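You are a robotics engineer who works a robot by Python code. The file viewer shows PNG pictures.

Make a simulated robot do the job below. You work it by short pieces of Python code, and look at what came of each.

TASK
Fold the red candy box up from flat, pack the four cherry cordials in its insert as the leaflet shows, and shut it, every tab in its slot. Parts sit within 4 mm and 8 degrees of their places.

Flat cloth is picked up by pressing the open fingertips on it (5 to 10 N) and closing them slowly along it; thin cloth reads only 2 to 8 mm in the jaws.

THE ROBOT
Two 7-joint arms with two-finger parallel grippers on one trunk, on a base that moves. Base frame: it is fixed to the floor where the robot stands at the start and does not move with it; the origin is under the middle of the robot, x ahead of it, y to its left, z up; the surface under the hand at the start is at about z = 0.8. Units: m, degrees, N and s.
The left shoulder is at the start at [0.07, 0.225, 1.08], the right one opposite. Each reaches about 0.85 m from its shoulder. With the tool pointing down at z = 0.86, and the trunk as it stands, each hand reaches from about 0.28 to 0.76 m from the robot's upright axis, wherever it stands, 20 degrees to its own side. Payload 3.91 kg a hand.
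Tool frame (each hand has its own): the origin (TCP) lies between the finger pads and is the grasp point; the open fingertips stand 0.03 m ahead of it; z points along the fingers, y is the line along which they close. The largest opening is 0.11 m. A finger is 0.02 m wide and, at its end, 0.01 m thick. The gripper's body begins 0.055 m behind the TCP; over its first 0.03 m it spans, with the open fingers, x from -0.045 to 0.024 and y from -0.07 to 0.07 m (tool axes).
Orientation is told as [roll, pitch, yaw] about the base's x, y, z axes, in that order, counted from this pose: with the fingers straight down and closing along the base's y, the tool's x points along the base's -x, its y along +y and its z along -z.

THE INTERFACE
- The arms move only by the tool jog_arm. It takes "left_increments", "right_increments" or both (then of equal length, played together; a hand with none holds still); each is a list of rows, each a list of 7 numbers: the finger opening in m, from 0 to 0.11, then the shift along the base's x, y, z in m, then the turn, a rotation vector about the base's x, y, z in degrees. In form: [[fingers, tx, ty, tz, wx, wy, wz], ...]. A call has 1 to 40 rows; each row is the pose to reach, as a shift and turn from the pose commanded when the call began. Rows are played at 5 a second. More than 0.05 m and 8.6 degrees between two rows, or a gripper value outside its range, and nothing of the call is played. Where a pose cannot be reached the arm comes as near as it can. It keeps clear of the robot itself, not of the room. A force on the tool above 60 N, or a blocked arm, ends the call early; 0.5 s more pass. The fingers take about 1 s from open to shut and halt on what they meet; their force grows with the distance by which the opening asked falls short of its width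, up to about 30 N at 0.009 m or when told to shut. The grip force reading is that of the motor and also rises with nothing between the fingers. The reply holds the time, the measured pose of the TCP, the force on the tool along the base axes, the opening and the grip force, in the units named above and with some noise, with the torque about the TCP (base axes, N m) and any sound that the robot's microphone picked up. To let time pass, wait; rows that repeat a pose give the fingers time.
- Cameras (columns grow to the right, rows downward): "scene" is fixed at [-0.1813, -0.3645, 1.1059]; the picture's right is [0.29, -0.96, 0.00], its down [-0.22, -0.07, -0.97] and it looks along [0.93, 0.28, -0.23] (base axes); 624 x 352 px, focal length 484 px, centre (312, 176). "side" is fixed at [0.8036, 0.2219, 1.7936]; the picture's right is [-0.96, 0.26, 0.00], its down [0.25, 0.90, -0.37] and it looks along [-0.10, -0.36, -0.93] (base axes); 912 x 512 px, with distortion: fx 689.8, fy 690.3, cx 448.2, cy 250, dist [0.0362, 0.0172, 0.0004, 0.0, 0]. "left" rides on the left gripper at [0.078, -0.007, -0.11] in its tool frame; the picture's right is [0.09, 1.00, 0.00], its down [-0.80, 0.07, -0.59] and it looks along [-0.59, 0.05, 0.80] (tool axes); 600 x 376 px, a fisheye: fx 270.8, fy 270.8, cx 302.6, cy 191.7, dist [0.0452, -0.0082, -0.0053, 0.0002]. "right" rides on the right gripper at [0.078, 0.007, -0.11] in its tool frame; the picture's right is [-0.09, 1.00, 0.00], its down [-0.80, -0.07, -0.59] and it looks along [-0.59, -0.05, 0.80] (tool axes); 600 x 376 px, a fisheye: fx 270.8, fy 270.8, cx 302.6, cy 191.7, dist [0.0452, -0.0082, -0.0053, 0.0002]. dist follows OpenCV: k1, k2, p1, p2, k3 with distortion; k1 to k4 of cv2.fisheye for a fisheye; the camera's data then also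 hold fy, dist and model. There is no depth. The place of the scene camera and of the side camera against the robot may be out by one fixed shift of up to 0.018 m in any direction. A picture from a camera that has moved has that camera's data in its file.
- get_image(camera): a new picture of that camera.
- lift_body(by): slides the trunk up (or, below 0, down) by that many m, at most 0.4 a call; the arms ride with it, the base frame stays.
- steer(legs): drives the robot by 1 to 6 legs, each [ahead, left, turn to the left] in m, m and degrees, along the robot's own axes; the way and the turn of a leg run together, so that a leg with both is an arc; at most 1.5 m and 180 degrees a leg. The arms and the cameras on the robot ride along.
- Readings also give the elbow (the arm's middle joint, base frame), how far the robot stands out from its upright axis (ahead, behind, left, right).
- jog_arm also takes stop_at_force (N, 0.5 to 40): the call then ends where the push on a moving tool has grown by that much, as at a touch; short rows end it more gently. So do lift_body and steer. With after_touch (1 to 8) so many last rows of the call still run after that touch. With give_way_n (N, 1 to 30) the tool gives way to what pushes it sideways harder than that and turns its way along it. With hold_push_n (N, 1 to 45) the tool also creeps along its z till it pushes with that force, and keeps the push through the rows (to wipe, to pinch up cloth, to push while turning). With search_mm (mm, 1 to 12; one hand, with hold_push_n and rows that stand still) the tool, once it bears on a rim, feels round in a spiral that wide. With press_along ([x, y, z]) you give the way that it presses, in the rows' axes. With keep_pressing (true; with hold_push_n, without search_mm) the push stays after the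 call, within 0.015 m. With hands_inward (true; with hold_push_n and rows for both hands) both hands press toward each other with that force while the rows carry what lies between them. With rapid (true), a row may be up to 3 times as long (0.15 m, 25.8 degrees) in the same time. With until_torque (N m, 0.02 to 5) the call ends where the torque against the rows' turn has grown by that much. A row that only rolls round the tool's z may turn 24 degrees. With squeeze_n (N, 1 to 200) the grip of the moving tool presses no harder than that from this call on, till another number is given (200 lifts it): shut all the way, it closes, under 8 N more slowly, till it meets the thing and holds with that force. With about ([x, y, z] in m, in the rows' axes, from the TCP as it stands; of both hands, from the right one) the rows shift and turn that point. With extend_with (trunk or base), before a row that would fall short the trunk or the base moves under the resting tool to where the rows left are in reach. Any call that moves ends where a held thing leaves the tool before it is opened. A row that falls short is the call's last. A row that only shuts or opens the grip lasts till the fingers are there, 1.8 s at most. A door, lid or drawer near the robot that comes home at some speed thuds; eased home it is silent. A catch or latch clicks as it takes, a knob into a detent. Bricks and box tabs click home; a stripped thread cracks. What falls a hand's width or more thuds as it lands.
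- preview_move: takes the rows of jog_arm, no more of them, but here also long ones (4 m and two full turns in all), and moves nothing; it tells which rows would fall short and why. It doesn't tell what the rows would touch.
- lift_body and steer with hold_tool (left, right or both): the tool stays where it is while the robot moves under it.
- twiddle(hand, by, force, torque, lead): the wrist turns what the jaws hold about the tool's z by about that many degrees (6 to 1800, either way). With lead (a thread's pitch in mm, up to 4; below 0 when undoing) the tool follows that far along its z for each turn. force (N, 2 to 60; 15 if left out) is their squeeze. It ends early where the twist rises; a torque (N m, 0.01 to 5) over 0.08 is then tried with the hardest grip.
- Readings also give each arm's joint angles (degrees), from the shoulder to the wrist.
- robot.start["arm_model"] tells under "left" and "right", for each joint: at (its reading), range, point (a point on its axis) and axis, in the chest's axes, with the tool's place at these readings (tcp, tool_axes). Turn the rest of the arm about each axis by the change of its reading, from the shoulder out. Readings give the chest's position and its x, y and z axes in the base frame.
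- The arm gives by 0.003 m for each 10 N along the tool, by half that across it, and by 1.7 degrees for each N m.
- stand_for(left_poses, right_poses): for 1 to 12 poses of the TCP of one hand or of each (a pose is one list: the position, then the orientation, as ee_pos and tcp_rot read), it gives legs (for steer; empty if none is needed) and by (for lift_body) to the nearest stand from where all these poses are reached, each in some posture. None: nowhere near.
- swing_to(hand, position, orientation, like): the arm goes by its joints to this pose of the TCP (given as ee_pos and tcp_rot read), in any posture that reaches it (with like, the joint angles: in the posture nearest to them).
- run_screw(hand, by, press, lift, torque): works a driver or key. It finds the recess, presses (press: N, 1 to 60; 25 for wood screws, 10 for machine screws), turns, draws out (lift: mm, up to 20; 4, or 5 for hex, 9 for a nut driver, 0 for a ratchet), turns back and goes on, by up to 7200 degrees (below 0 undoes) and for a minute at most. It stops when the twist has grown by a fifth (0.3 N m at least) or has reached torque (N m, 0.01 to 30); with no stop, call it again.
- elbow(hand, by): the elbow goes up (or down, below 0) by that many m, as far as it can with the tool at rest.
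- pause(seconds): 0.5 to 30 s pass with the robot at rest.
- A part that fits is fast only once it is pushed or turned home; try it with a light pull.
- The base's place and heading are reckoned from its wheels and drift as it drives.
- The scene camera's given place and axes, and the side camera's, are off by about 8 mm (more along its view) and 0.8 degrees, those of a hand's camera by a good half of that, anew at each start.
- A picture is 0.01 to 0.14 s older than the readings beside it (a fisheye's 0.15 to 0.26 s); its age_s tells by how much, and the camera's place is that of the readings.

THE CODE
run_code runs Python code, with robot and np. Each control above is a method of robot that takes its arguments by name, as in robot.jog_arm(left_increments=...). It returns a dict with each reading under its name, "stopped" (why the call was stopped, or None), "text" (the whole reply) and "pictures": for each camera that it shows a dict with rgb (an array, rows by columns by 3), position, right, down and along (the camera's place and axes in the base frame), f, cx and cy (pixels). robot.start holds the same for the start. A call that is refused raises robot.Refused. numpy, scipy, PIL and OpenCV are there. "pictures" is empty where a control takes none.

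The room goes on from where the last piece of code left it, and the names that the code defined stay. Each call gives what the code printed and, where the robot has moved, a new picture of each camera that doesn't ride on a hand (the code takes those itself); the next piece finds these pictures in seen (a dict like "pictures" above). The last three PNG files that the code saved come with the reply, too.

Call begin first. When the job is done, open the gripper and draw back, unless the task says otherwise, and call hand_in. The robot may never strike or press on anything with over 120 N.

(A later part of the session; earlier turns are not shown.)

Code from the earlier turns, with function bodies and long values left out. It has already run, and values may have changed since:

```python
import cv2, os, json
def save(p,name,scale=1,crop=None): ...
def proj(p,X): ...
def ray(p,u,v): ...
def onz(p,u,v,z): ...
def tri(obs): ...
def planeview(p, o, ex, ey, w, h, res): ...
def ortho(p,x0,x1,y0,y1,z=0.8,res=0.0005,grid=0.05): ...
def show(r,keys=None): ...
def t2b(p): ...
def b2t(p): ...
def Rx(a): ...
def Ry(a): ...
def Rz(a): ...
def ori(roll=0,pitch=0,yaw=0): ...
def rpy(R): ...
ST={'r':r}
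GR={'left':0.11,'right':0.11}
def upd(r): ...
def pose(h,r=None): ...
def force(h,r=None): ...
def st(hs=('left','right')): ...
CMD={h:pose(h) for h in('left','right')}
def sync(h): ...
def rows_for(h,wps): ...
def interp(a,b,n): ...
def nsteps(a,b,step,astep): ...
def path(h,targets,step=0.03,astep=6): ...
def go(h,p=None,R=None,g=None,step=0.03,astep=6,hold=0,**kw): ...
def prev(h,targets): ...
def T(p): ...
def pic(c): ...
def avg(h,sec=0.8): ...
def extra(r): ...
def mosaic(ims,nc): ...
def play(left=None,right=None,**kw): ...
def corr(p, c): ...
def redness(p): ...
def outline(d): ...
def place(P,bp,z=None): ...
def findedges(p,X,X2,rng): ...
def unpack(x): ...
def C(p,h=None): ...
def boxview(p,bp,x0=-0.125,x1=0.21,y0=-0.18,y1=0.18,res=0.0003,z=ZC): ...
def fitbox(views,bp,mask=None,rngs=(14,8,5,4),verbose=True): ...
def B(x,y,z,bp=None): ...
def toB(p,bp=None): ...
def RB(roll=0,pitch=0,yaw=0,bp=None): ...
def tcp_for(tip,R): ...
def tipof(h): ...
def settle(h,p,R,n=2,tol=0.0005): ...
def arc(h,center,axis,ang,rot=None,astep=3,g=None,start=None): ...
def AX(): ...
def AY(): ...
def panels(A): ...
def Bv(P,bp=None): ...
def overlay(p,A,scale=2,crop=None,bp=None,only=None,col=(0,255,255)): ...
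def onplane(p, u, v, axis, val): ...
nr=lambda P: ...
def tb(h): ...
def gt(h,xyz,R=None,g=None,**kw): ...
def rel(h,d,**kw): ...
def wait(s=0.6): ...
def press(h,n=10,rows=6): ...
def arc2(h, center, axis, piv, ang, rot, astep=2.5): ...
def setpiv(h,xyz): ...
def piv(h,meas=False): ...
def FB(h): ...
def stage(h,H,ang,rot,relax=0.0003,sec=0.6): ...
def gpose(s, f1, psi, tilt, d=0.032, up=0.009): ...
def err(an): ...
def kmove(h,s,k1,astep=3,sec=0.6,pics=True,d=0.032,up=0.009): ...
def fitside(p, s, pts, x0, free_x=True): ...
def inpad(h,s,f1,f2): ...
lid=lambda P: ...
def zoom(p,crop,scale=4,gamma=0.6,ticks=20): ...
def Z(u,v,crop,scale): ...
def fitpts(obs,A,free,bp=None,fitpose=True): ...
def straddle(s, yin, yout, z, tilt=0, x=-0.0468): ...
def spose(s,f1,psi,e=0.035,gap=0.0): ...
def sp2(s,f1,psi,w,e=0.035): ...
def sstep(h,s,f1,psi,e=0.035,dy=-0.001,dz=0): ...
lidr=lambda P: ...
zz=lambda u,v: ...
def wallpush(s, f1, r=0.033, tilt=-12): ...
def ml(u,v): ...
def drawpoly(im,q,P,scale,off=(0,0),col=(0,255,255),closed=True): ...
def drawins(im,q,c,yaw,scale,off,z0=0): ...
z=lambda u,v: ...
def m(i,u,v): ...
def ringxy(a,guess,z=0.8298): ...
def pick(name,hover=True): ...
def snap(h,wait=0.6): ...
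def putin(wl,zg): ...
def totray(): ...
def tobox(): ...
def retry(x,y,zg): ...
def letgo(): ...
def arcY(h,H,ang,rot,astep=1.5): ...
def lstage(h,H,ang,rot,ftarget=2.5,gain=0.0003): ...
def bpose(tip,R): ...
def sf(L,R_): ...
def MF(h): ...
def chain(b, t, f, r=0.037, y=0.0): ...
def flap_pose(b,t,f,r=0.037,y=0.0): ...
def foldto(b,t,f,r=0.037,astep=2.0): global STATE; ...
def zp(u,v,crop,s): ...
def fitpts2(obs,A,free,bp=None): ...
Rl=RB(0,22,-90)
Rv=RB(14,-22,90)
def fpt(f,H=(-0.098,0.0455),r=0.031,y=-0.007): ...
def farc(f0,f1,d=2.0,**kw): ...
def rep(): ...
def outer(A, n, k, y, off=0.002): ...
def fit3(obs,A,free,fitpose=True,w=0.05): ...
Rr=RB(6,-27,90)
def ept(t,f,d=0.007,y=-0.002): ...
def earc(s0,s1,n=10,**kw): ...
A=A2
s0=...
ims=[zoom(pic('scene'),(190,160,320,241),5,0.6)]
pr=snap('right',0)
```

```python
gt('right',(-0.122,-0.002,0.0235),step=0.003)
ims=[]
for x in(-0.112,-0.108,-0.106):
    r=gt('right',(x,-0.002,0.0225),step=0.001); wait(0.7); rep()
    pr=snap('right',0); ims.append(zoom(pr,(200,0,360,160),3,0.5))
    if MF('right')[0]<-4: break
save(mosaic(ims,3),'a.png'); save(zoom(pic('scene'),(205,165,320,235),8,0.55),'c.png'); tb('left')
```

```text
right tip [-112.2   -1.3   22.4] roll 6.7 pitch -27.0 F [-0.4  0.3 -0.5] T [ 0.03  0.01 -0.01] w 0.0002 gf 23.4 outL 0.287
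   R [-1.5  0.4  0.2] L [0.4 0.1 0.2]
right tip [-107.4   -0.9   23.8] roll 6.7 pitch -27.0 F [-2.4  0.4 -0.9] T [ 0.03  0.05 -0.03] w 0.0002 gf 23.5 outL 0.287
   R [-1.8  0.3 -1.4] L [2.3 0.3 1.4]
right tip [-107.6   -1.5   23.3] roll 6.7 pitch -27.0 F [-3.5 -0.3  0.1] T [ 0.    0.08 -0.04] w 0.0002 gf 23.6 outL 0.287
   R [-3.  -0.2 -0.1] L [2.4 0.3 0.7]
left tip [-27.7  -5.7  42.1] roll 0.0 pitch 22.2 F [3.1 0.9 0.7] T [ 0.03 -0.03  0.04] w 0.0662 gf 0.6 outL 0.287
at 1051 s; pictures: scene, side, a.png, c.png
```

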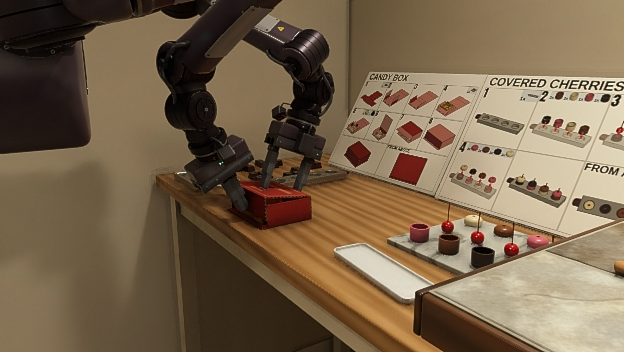

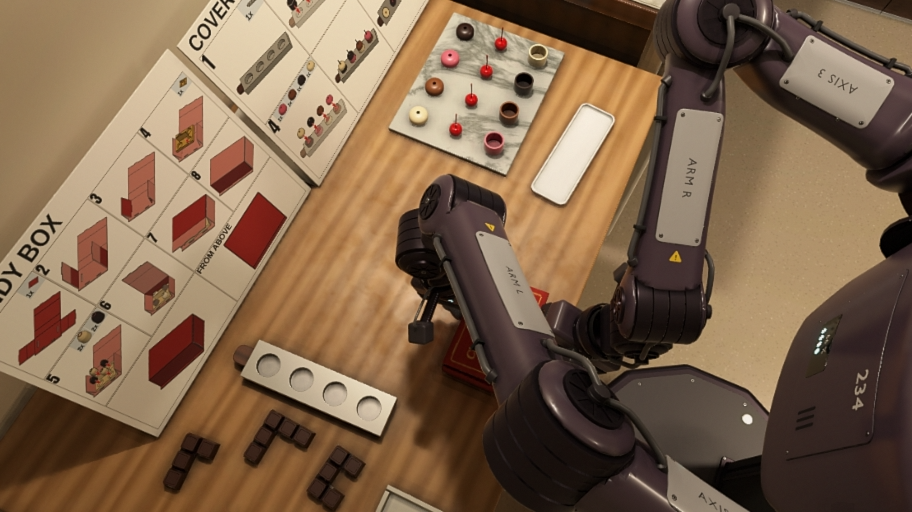

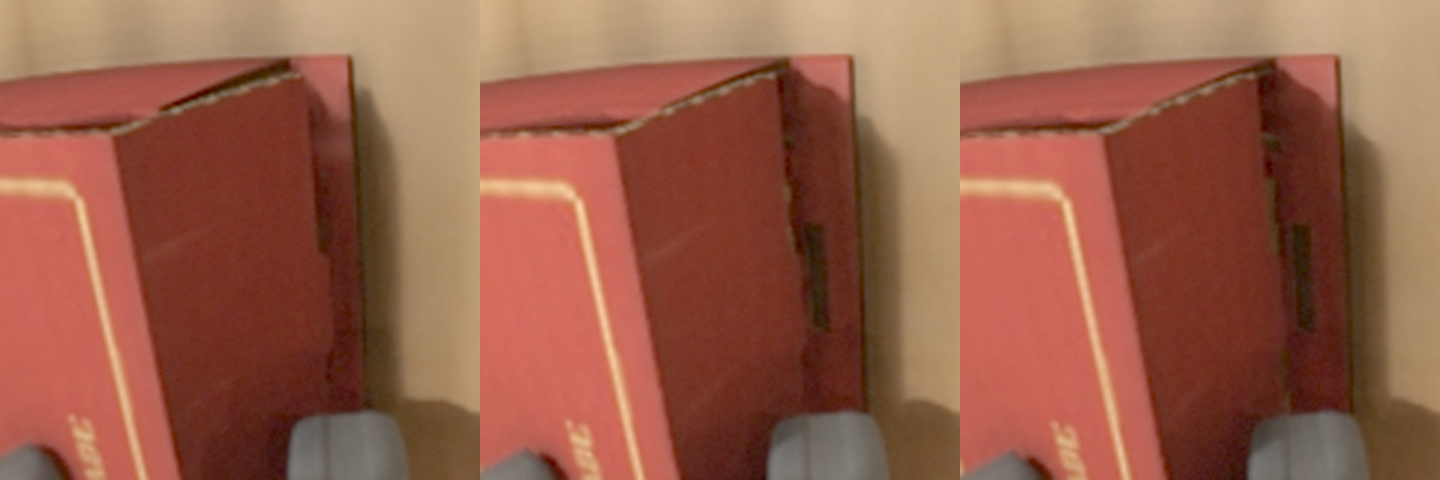

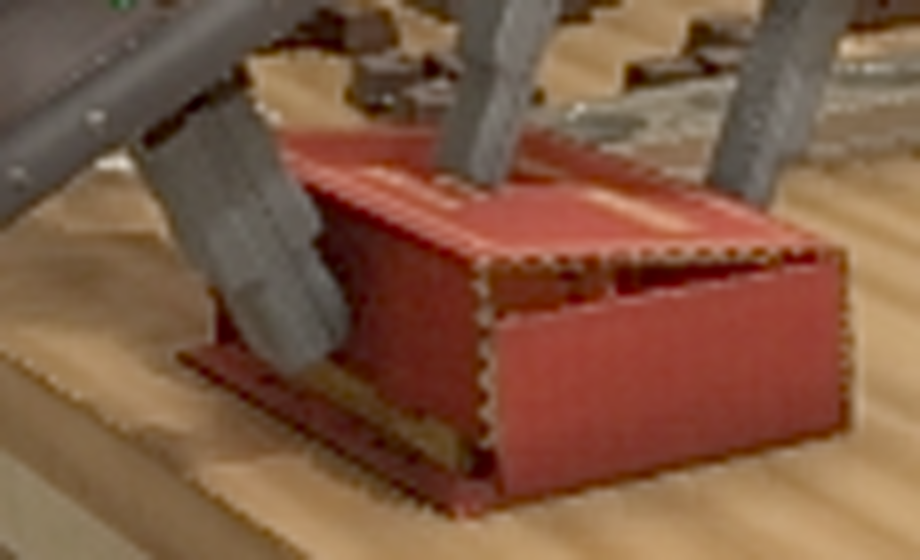

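```python
def both(Lt,Rt,n=8,**kw):
    wl=interp((CMD['left'][0],CMD['left'][1],GR['left']),(tcp_for(B(*Lt),Rl),Rl,GR['left']),n)
    wr=interp((CMD['right'][0],CMD['right'][1],GR['right']),(tcp_for(B(*Rt),Rr),Rr,GR['right']),n)
    return play(left=wl,right=wr,**kw)
ims=[]
for Lt,Rt in[((-0.0288,-0.004,0.038),(-0.1068,-0.002,0.0165)),((-0.0288,-0.004,0.0358),(-0.1072,-0.002,0.0135))]:
    r=both(Lt,Rt); wait(0.7); rep(); tb('left')
    pr=snap('right',0); ims.append(zoom(pr,(200,0,360,160),4,0.5))
save(mosaic(ims,2),'a.png'); save(zoom(pic('scene'),(205,165,320,235),8,0.55),'c.png')
```

```text
right tip [-107.    -1.4   18.2] roll 6.6 pitch -27.1 F [-1.8  0.3 -0.2] T [-0.04  0.05 -0.04] w 0.0002 gf 23.4 outL 0.287
   R [-1.7 -0.1  0.2] L [1.7 0.2 1.2]
left tip [-28.6  -4.1  38.7] roll 0.0 pitch 22.2 F [2.6 0.6 0.4] T [-0.   -0.11  0.06] w 0.0661 gf 0.4 outL 0.287
right tip [-107.8   -2.9   14. ] roll 6.6 pitch -27.1 F [-1.4 -1.6 -1.6] T [ 0.    0.03 -0.03] w 0.0002 gf 23.0 outL 0.287
   R [-1.5 -0.6 -0.5] L [2.2 0.2 2.5]
left tip [-29.4  -4.9  37.2] roll 0.1 pitch 22.2 F [2.2 1.1 1.9] T [ 0.   -0.06  0.  ] w 0.0661 gf 0.9 outL 0.287
at 1056 s; pictures: scene, side, a.png, c.png
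```

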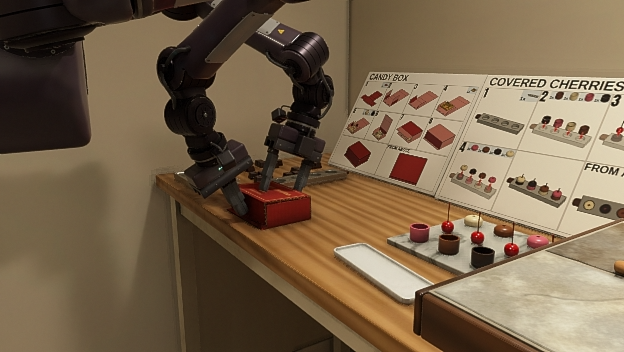

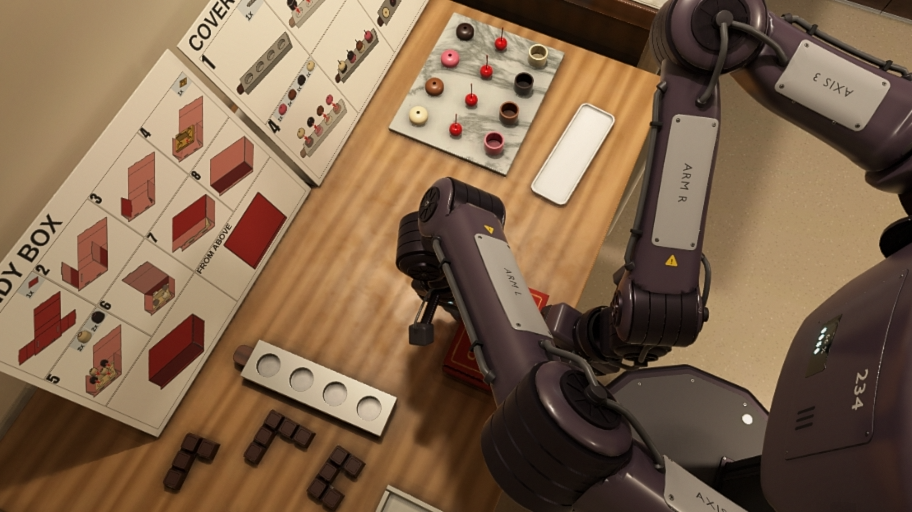

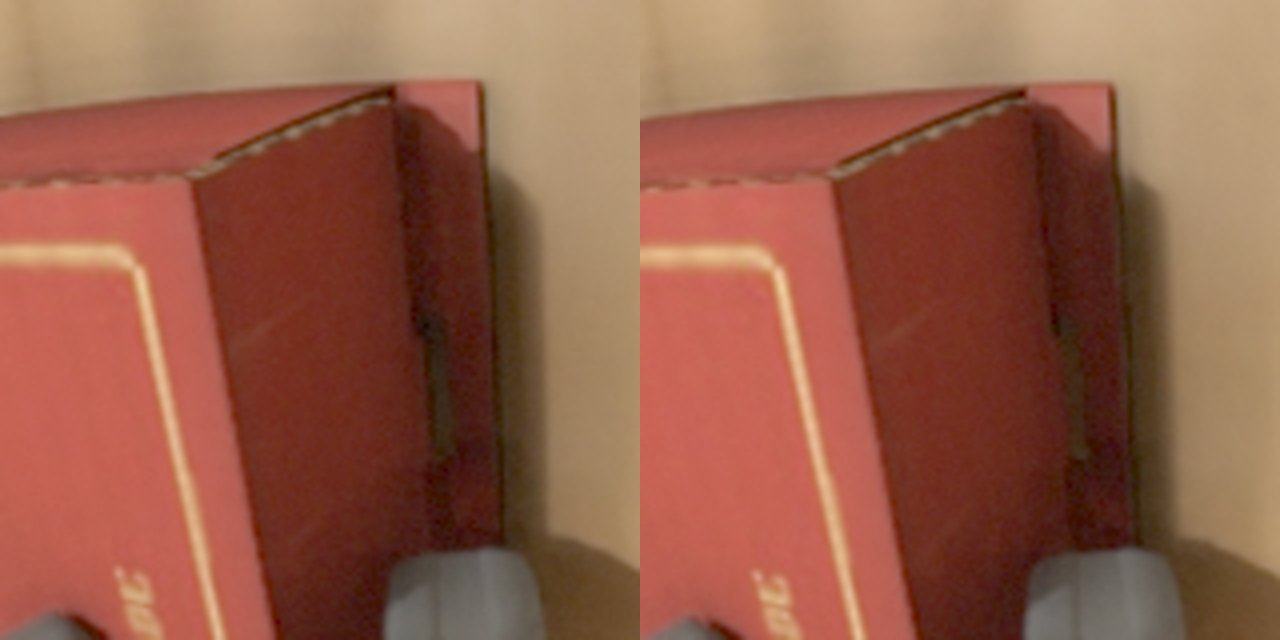

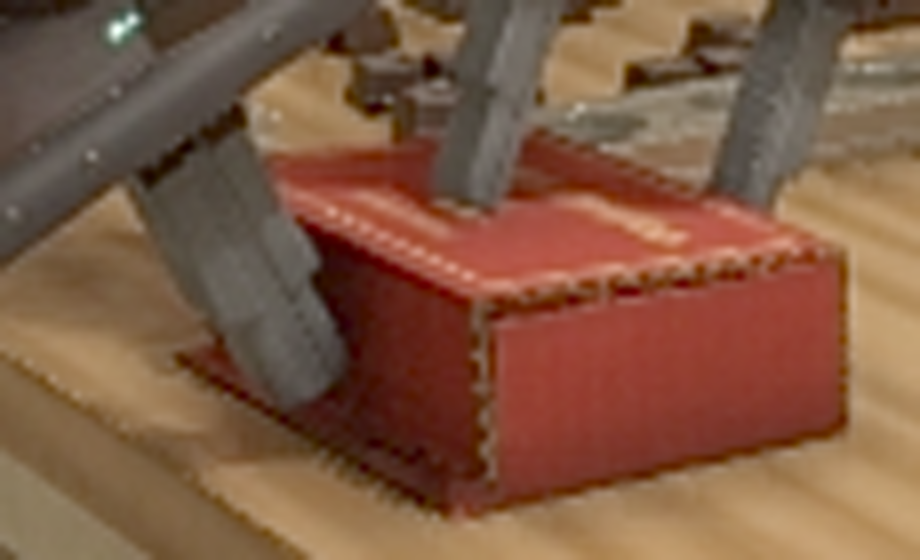

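```python
ims=[]
for Lt,Rt in[((-0.0288,-0.004,0.0342),(-0.1078,-0.002,0.0118)),((-0.0288,-0.004,0.0325),(-0.1080,-0.002,0.0108))]:
    r=both(Lt,Rt,n=6); r2=wait(0.7); extra(r2); rep(); tb('left')
    pr=snap('right',0); ims.append(zoom(pr,(200,0,360,160),4,0.5))
    if MF('left')[2]>5: break
save(mosaic(ims,2),'a.png'); save(zoom(pic('scene'),(205,165,320,235),8,0.55),'c.png')
```

```text
right tip [-107.3   -1.7   13.3] roll 6.6 pitch -27.2 F [-0.7  0.5 -1.1] T [ 0.03 -0.02  0.  ] w 0.0002 gf 23.8 outL 0.287
   R [-0.2  0.3 -0. ] L [1.2 0.7 2.4]
left tip [-29.4  -5.   36. ] roll -0.0 pitch 22.3 F [0.3 0.4 3.2] T [ 0.01 -0.01 -0.03] w 0.0665 gf 0.6 outL 0.287
  >> heard: click, click
right tip [-108.8   -2.6   12.1] roll 6.7 pitch -27.1 F [-1.3 -0.9  1.1] T [-0.01  0.01 -0.04] w 0.0002 gf 23.4 outL 0.286
   R [-1.   0.1  0.9] L [ 2.2 -0.5  6. ]
left tip [-28.6  -4.9  34.6] roll -0.2 pitch 22.4 F [ 2.7 -0.9  4.8] T [0.   0.11 0.05] w 0.0665 gf 0.7 outL 0.286
at 1060 s; pictures: scene, side, a.png, c.png
```

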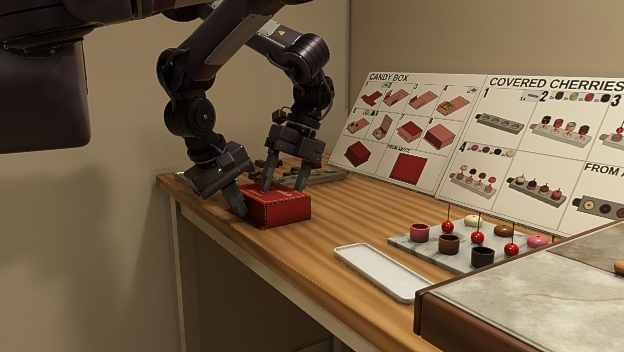

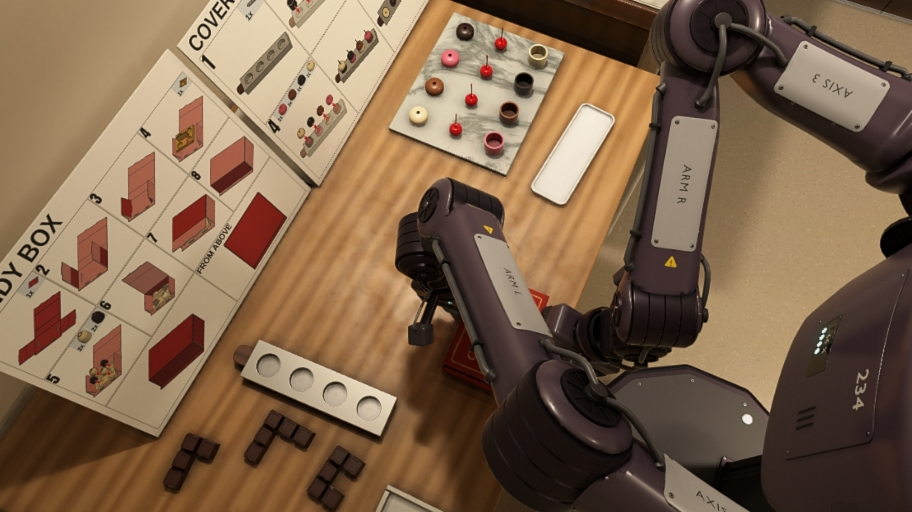

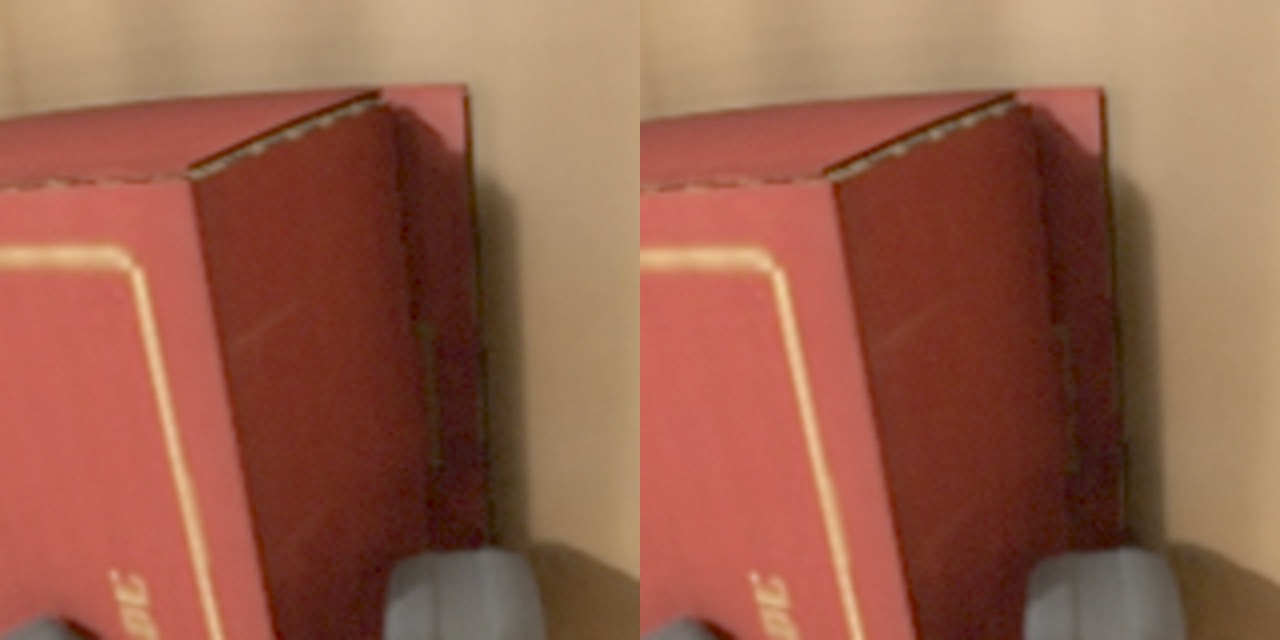

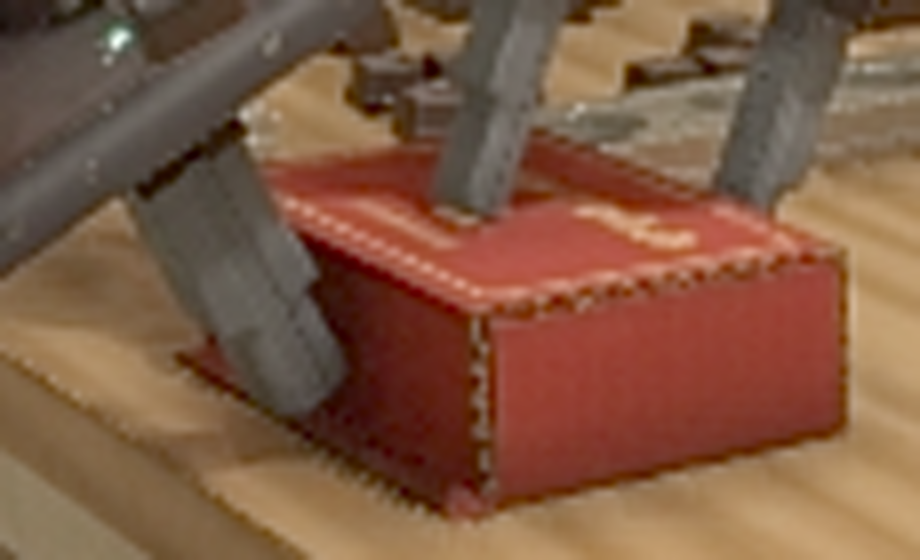

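```python
r=gt('right',(-0.113,-0.002,0.0115),step=0.002); r=gt('right',(-0.135,-0.002,0.02),step=0.005); extra(wait(0.5)); rep()
r=press('left',10,rows=8); extra(wait(1.0)); tb('left')
pr0=snap('right',0)
r=gt('left',(-0.0265,-0.004,0.039),step=0.001); r=gt('left',(-0.015,-0.004,0.075),step=0.006); r2=wait(3); extra(r2); tb('left')
pr=snap('right',0); save(mosaic([zoom(pr0,(110,0,350,200),3,0.5),zoom(pr,(110,0,350,200),3,0.5)],2),'a.png'); save(zoom(pic('scene'),(205,165,320,235),8,0.55),'c.png')
```

```text
right tip [-135.    -1.3   20.9] roll 6.7 pitch -27.2 F [ 0.1 -0.3 -1. ] T [ 0.02 -0.01 -0.03] w 0.0002 gf 24.1 outL 0.287
   R [-0.5 -0.1  0.6] L [ 1.7 -0.9  5.5]
left tip [-28.5  -5.   34.5] roll -0.1 pitch 22.8 F [ 1.  -0.6  9.6] T [0.01 0.36 0.01] w 0.0667 gf 1.4 outL 0.286
left tip [-15.6  -3.   71. ] roll 0.1 pitch 22.2 F [ 0.8 -0.4  0.1] T [ 0.01 -0.02  0.01] w 0.066 gf 0.2 outL 0.286
at 1071 s; pictures: scene, side, a.png, c.png
```

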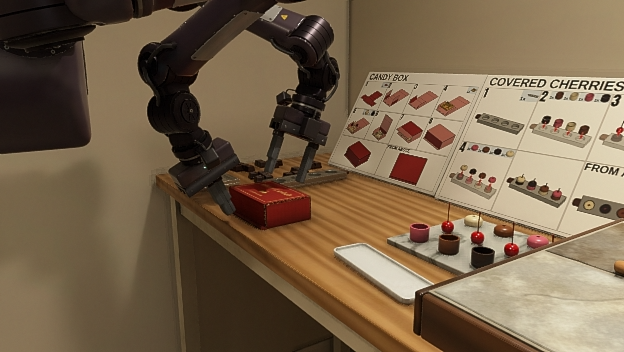

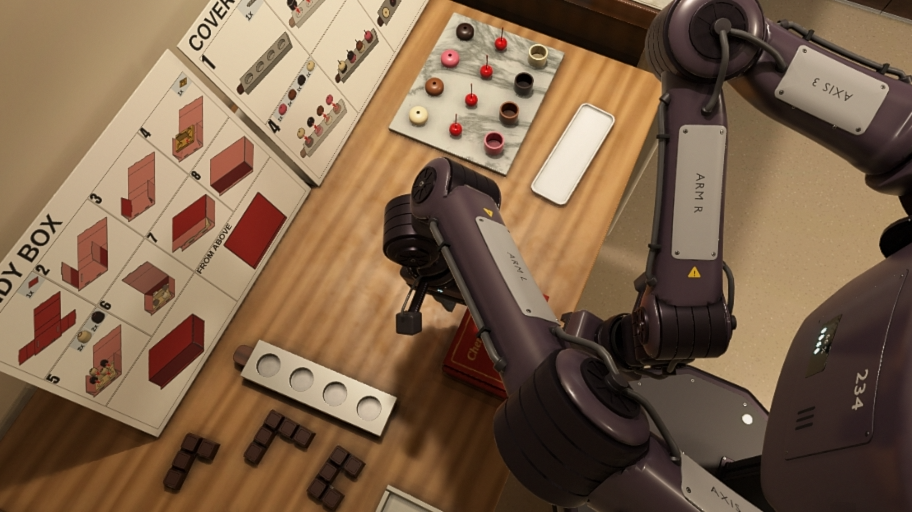

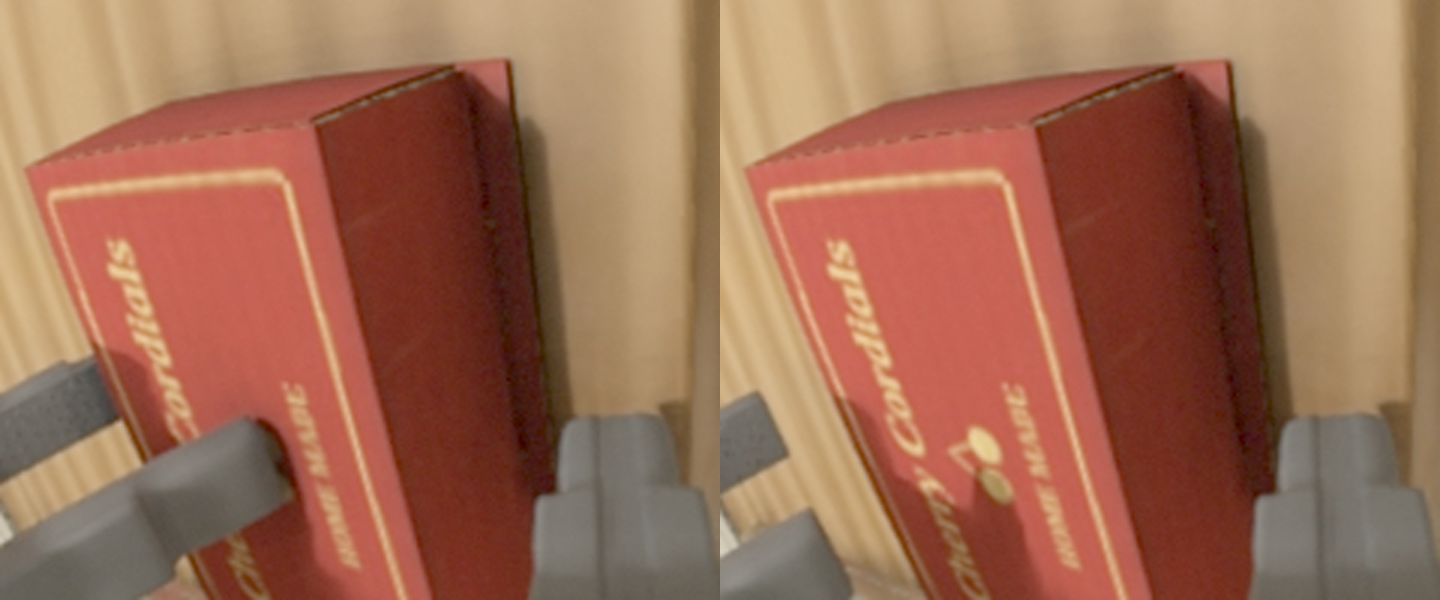

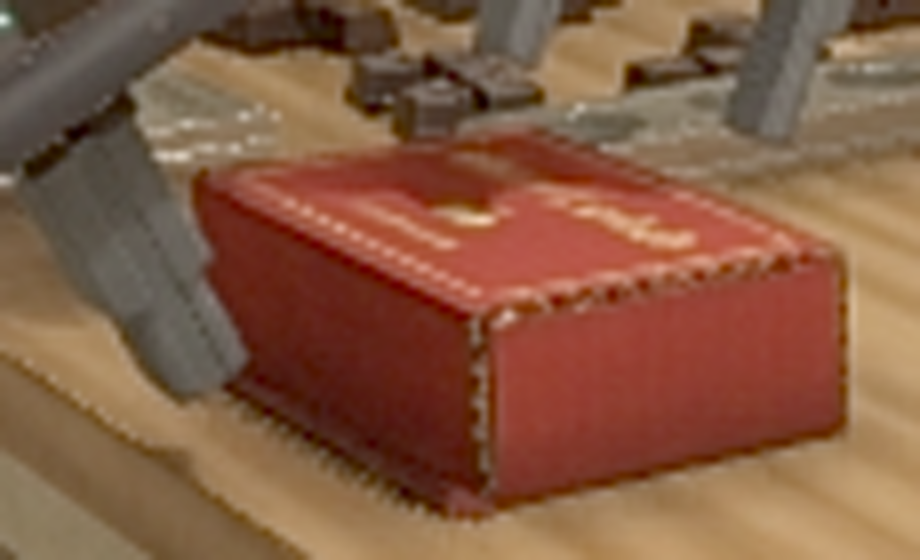

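```python
tg=[(tcp_for(B(-0.14,-0.06,0.04),Rr),Rr),(tcp_for(B(-0.125,-0.13,0.05),Rv),Rv,0.06)]
r=prev('right',tg); r=play(right=path('right',tg,step=0.015)); tb('right')
Rw=RB(-18,-20,-90)
tg=[(tcp_for(B(-0.02,0.02,0.11),Rl),Rl,0.08),(tcp_for(B(-0.11,0.07,0.10),Rw),Rw,0.08),(tcp_for(B(-0.135,0.075,0.065),Rw),Rw,0.08)]
r=prev('left',tg)
if 'every row is in reach' in r['text']:
    r=play(left=path('left',tg,step=0.02)); tb('left')
pl=snap('left'); pr=snap('right',0); A.update(b=90.5,t=90,f=90)
save(zoom(pl,(180,20,480,240),4,0.5),'a.png'); save(overlay(pl,A,3,(150,0,500,260)),'b.png'); save(zoom(pr,(130,60,400,240),4,0.5),'c.png')
```

```text
preview: every row is in reach
right tip [-125.7 -129.4   50.7] roll 14.8 pitch -22.2 F [ 0.1 -0.2 -0.5] T [-0.03  0.02 -0.03] w 0.0597 gf 0.1 outL 0.284
preview: every row is in reach
left tip [-136.5   74.4   60.9] roll -18.9 pitch -20.5 F [-0.5 -0.4  0.6] T [ 0.    0.03 -0.04] w 0.0802 gf 0.0 outL 0.523
at 1078 s; pictures: scene, side, a.png, b.png, c.png
```

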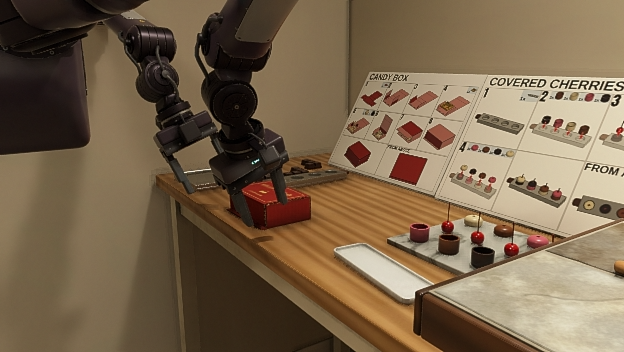

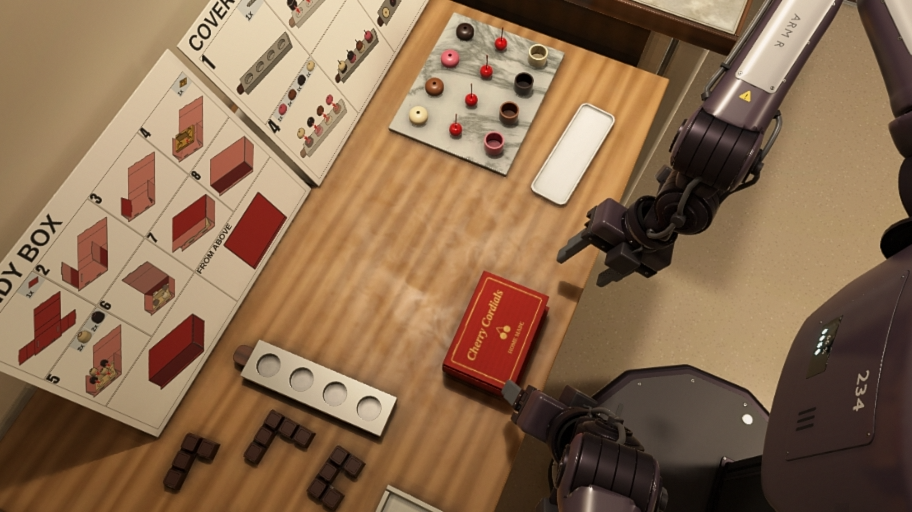

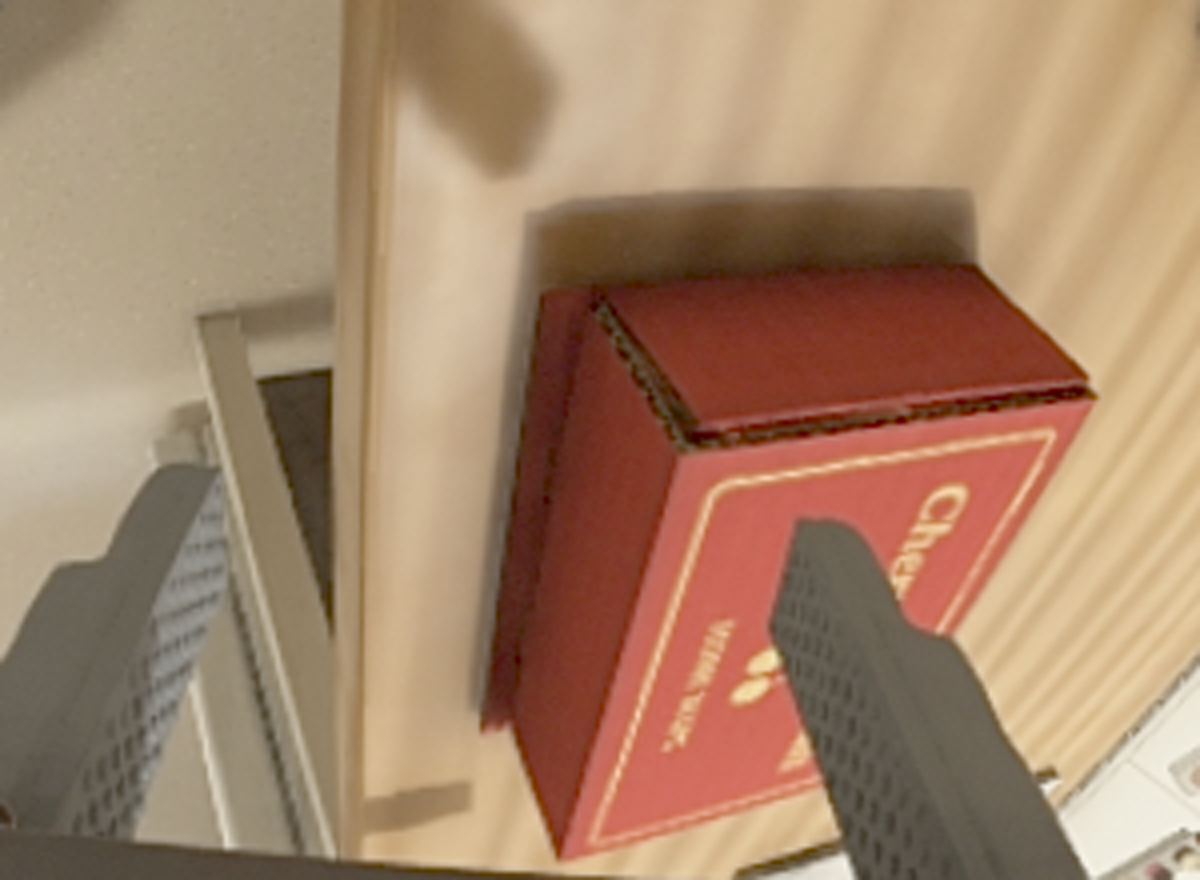

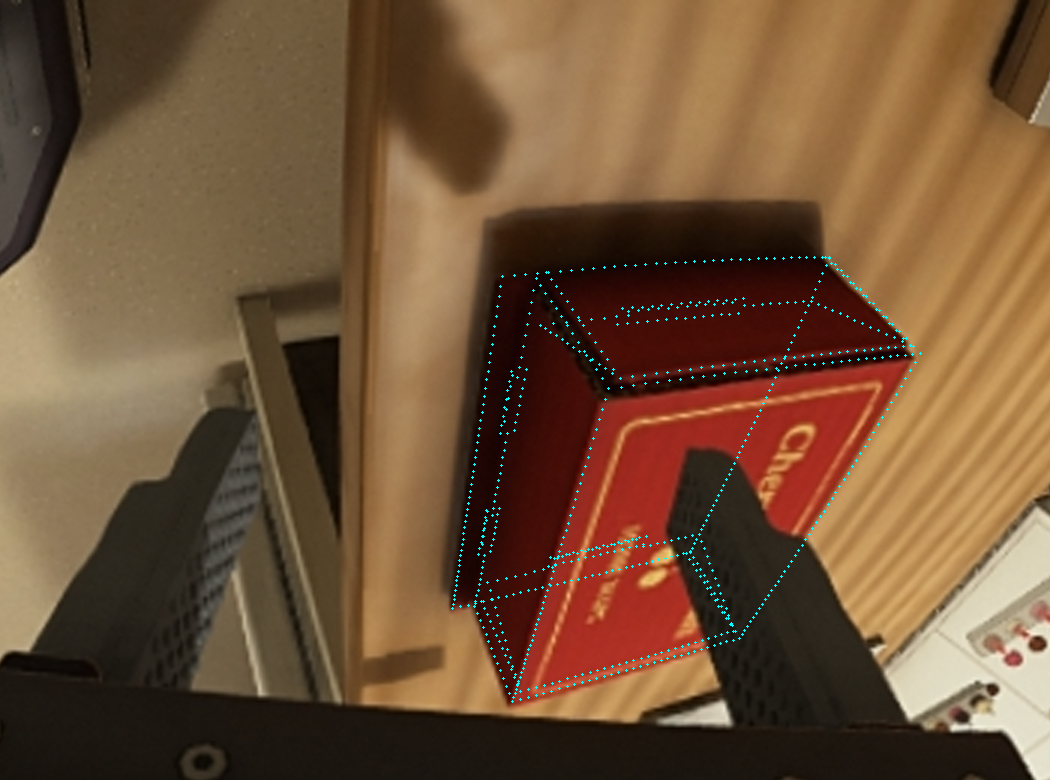

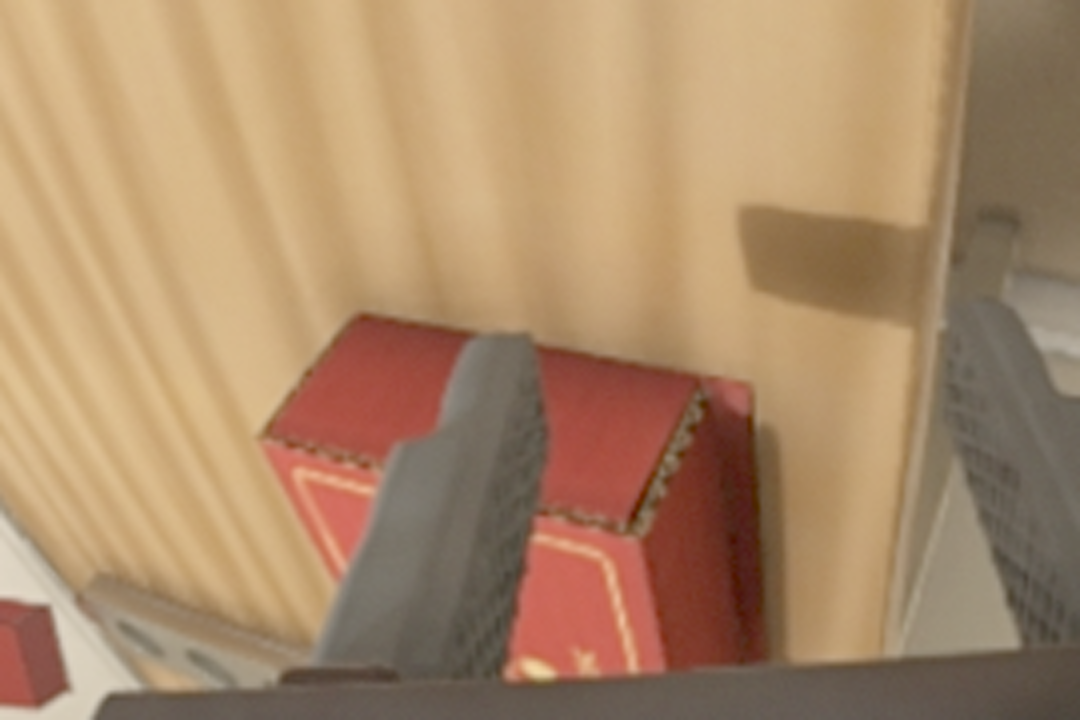

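```python
st('left'); print(ST['r']['stands out'],ST['r']['robot x, y, heading']); print(ST['r']['text'][-600:])
q_before=pose('left')
R2=RB(-6,-5,-90)
r=play(left=path('left',[(tcp_for(B(-0.10,0.05,0.11),R2),R2,0.08),(tcp_for(B(-0.03,0.02,0.14),RB(0,8,-90)),RB(0,8,-90),0.08)],step=0.02)); tb('left'); st('left'); print(ST['r']['stands out'],ST['r']['robot x, y, heading'])
```

```text
left p [0.4359 0.5015 0.8884] rpy [ 21.4 -16.7 -95.9] F [-0.6 -0.7  0.3] T [-0.02  0.04 -0.01] w 0.0802 gf 0.0 elb [0.33 0.85 1.24] q [113, 51, -125, 141, -48, -21, 78]
[0.422, 0.265, 0.523, 0.528] [0.3149, 0.2593, -40.0]
3]
right_ee_pos: [0.5232, -0.0715, 0.8795]
right_tcp_rot: [-22.8, -12.6, 55.4]
right_ft_force: [-0.4, -0.4, 0.6]
right_mean force: [0.22, 0.19, 0.06]
right_torque: [0.0, 0.0, -0.02]
right_grip_width: 0.0597
right_grasp_force: 0.1
right_joint angles: [110.4, 52.5, -123.8, 139.7, -51.4, -24.3, 75.1]
right_elbow: [0.2218, -0.2526, 1.2209]
trunk travel left (down, up): [-0.662, 0.278]
robot x, y, heading: [0.3149, 0.2593, -40.0]
stands out: [0.422, 0.265, 0.523, 0.528]
chest position: [0.3176, 0.257, 1.1654]
chest axes: [[0.7666, -0.6421, -0.0033], [0.6421, 0.7666, 0.0001], [0.0025, -0.0022, 1.0]]
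left tip [-32.8  19.9 136.6] roll 0.4 pitch 7.3 F [-0.  -0.4  0.3] T [-0.01  0.   -0.01] w 0.0802 gf 0.0 outL 0.338
left p [0.5536 0.4381 0.9669] rpy [ -7.3   0.4 -89.6] F [-0.  -0.4  0.3] T [-0.01  0.   -0.01] w 0.0802 gf 0.0 elb [0.41 0.67 1.3 ] q [118, 11, -117, 88, -73, 35, 74]
[0.554, 0.265, 0.338, 0.528] [0.3149, 0.2593, -40.0]
at 1080 s; pictures: scene, side
```

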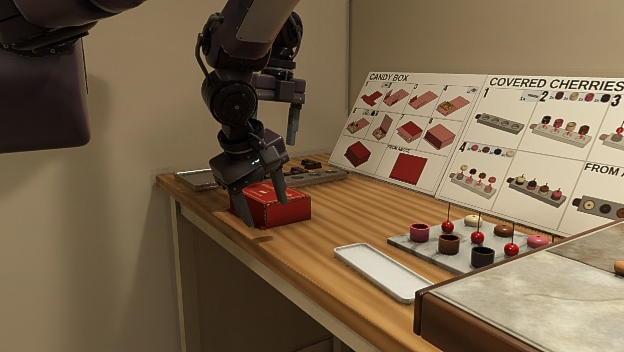

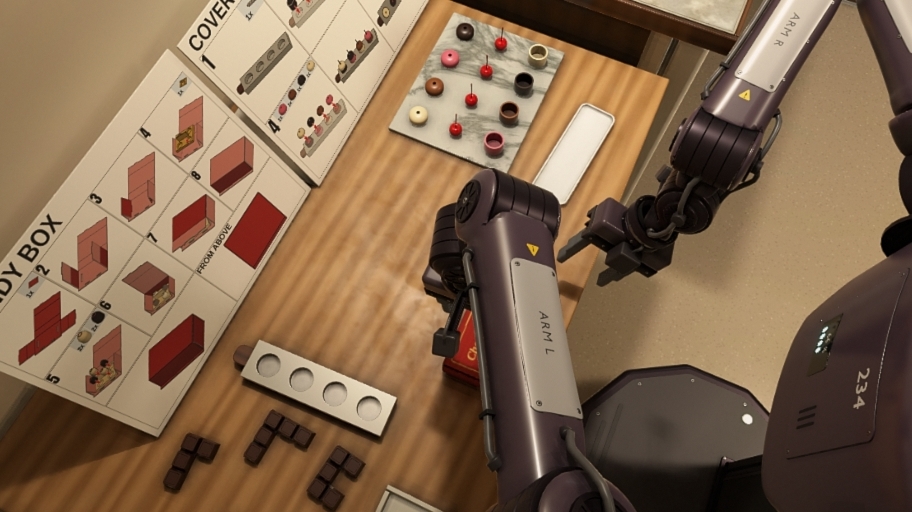

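```python
r=upd(robot.lift_body(by=0.13)); extra(r); sync('left'); sync('right')
r=play(left=[(CMD['left'][0],CMD['left'][1],0.10)]*4,right=[(CMD['right'][0],CMD['right'][1],0.10)]*4)
s0=pic('scene'); r=wait(30); extra(r); s1=pic('scene'); tb('left'); tb('right')
save(mosaic([zoom(s0,(215,170,325,235),6,0.55),zoom(s1,(215,170,325,235),6,0.55)],2),'a.png')
pl=snap('left',0); pr=snap('right',0)
save(mosaic([overlay(pl,A,3,(180,40,420,220),only=['base','t','f','b']),overlay(pr,A,3,(150,80,390,260),only=['base','t','f','b'])],2),'b.png')
print('max box change in scene picture',np.abs(cv2.blur(s0['rgb'],(3,3)).astype(int)-cv2.blur(s1['rgb'],(3,3)))[180:232,228:315].max())
```

```text
left tip [-31.9  19.  266.4] roll 0.3 pitch 7.5 F [ 0.4  0.2 -0.3] T [ 0.01 -0.01  0.  ] w 0.1002 gf 0.1 outL 0.336
right tip [-125.3 -129.6  181.3] roll 14.7 pitch -22.1 F [-0.2 -0.3 -0.7] T [0.02 0.01 0.03] w 0.0996 gf 0.1 outL 0.336
max box change in scene picture 2
at 1115 s; pictures: scene, side, a.png, b.png
```

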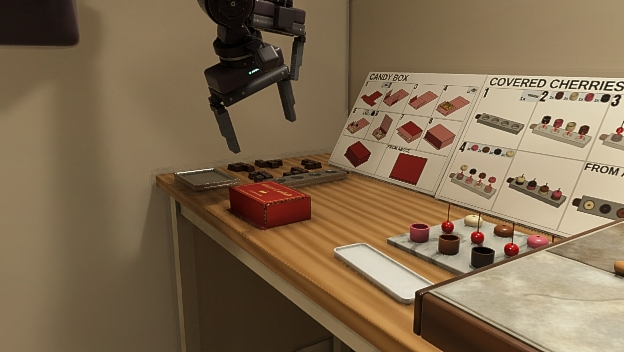

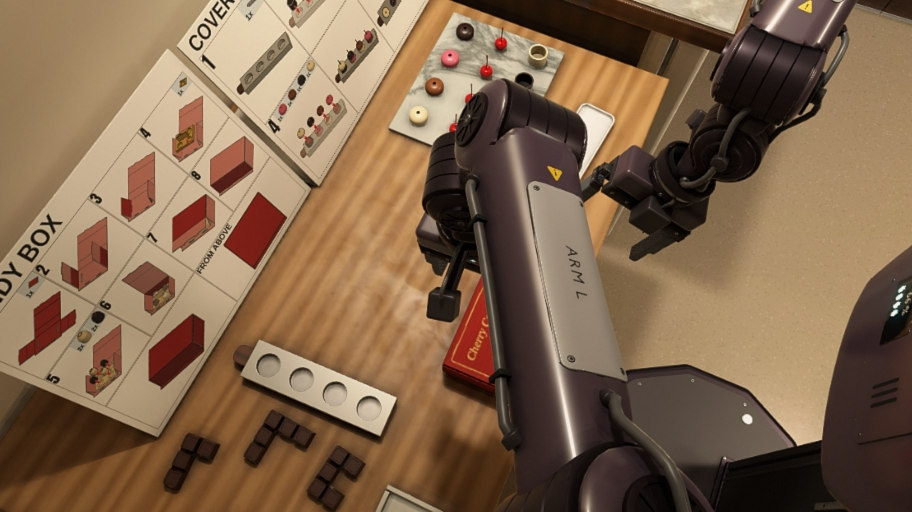

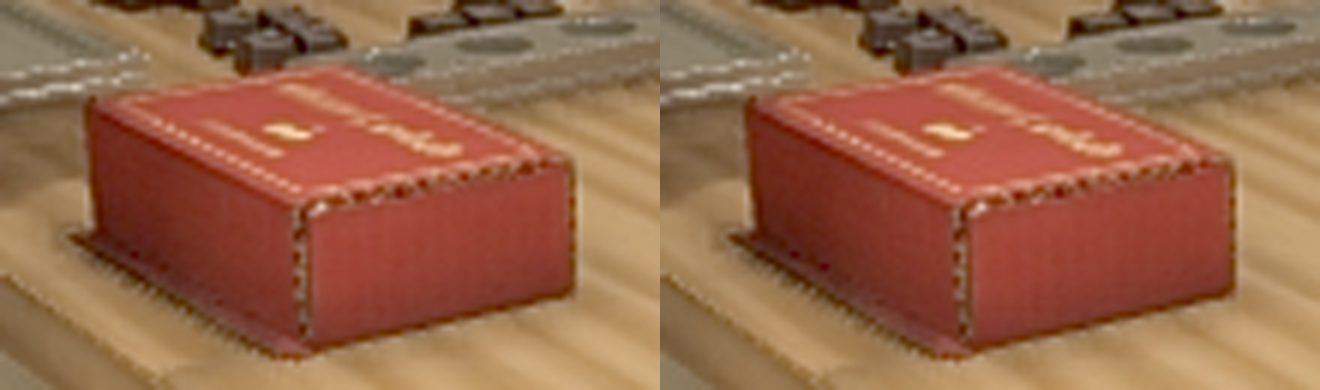

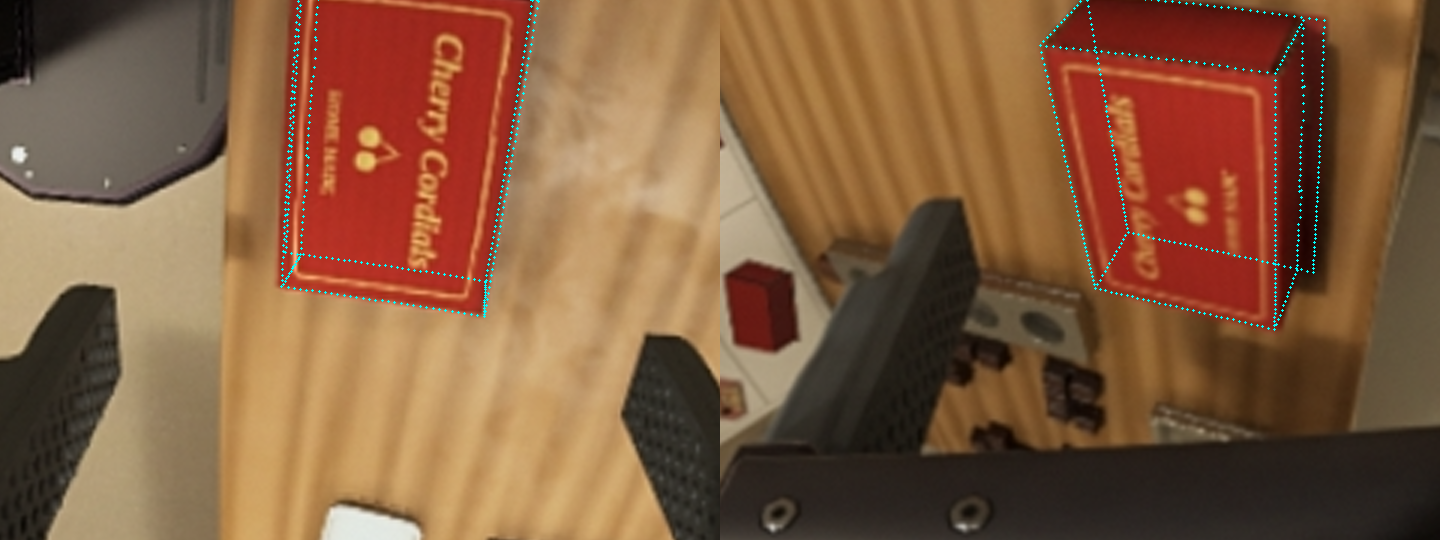

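Request:
hand_in()

```text
Handed in.
```

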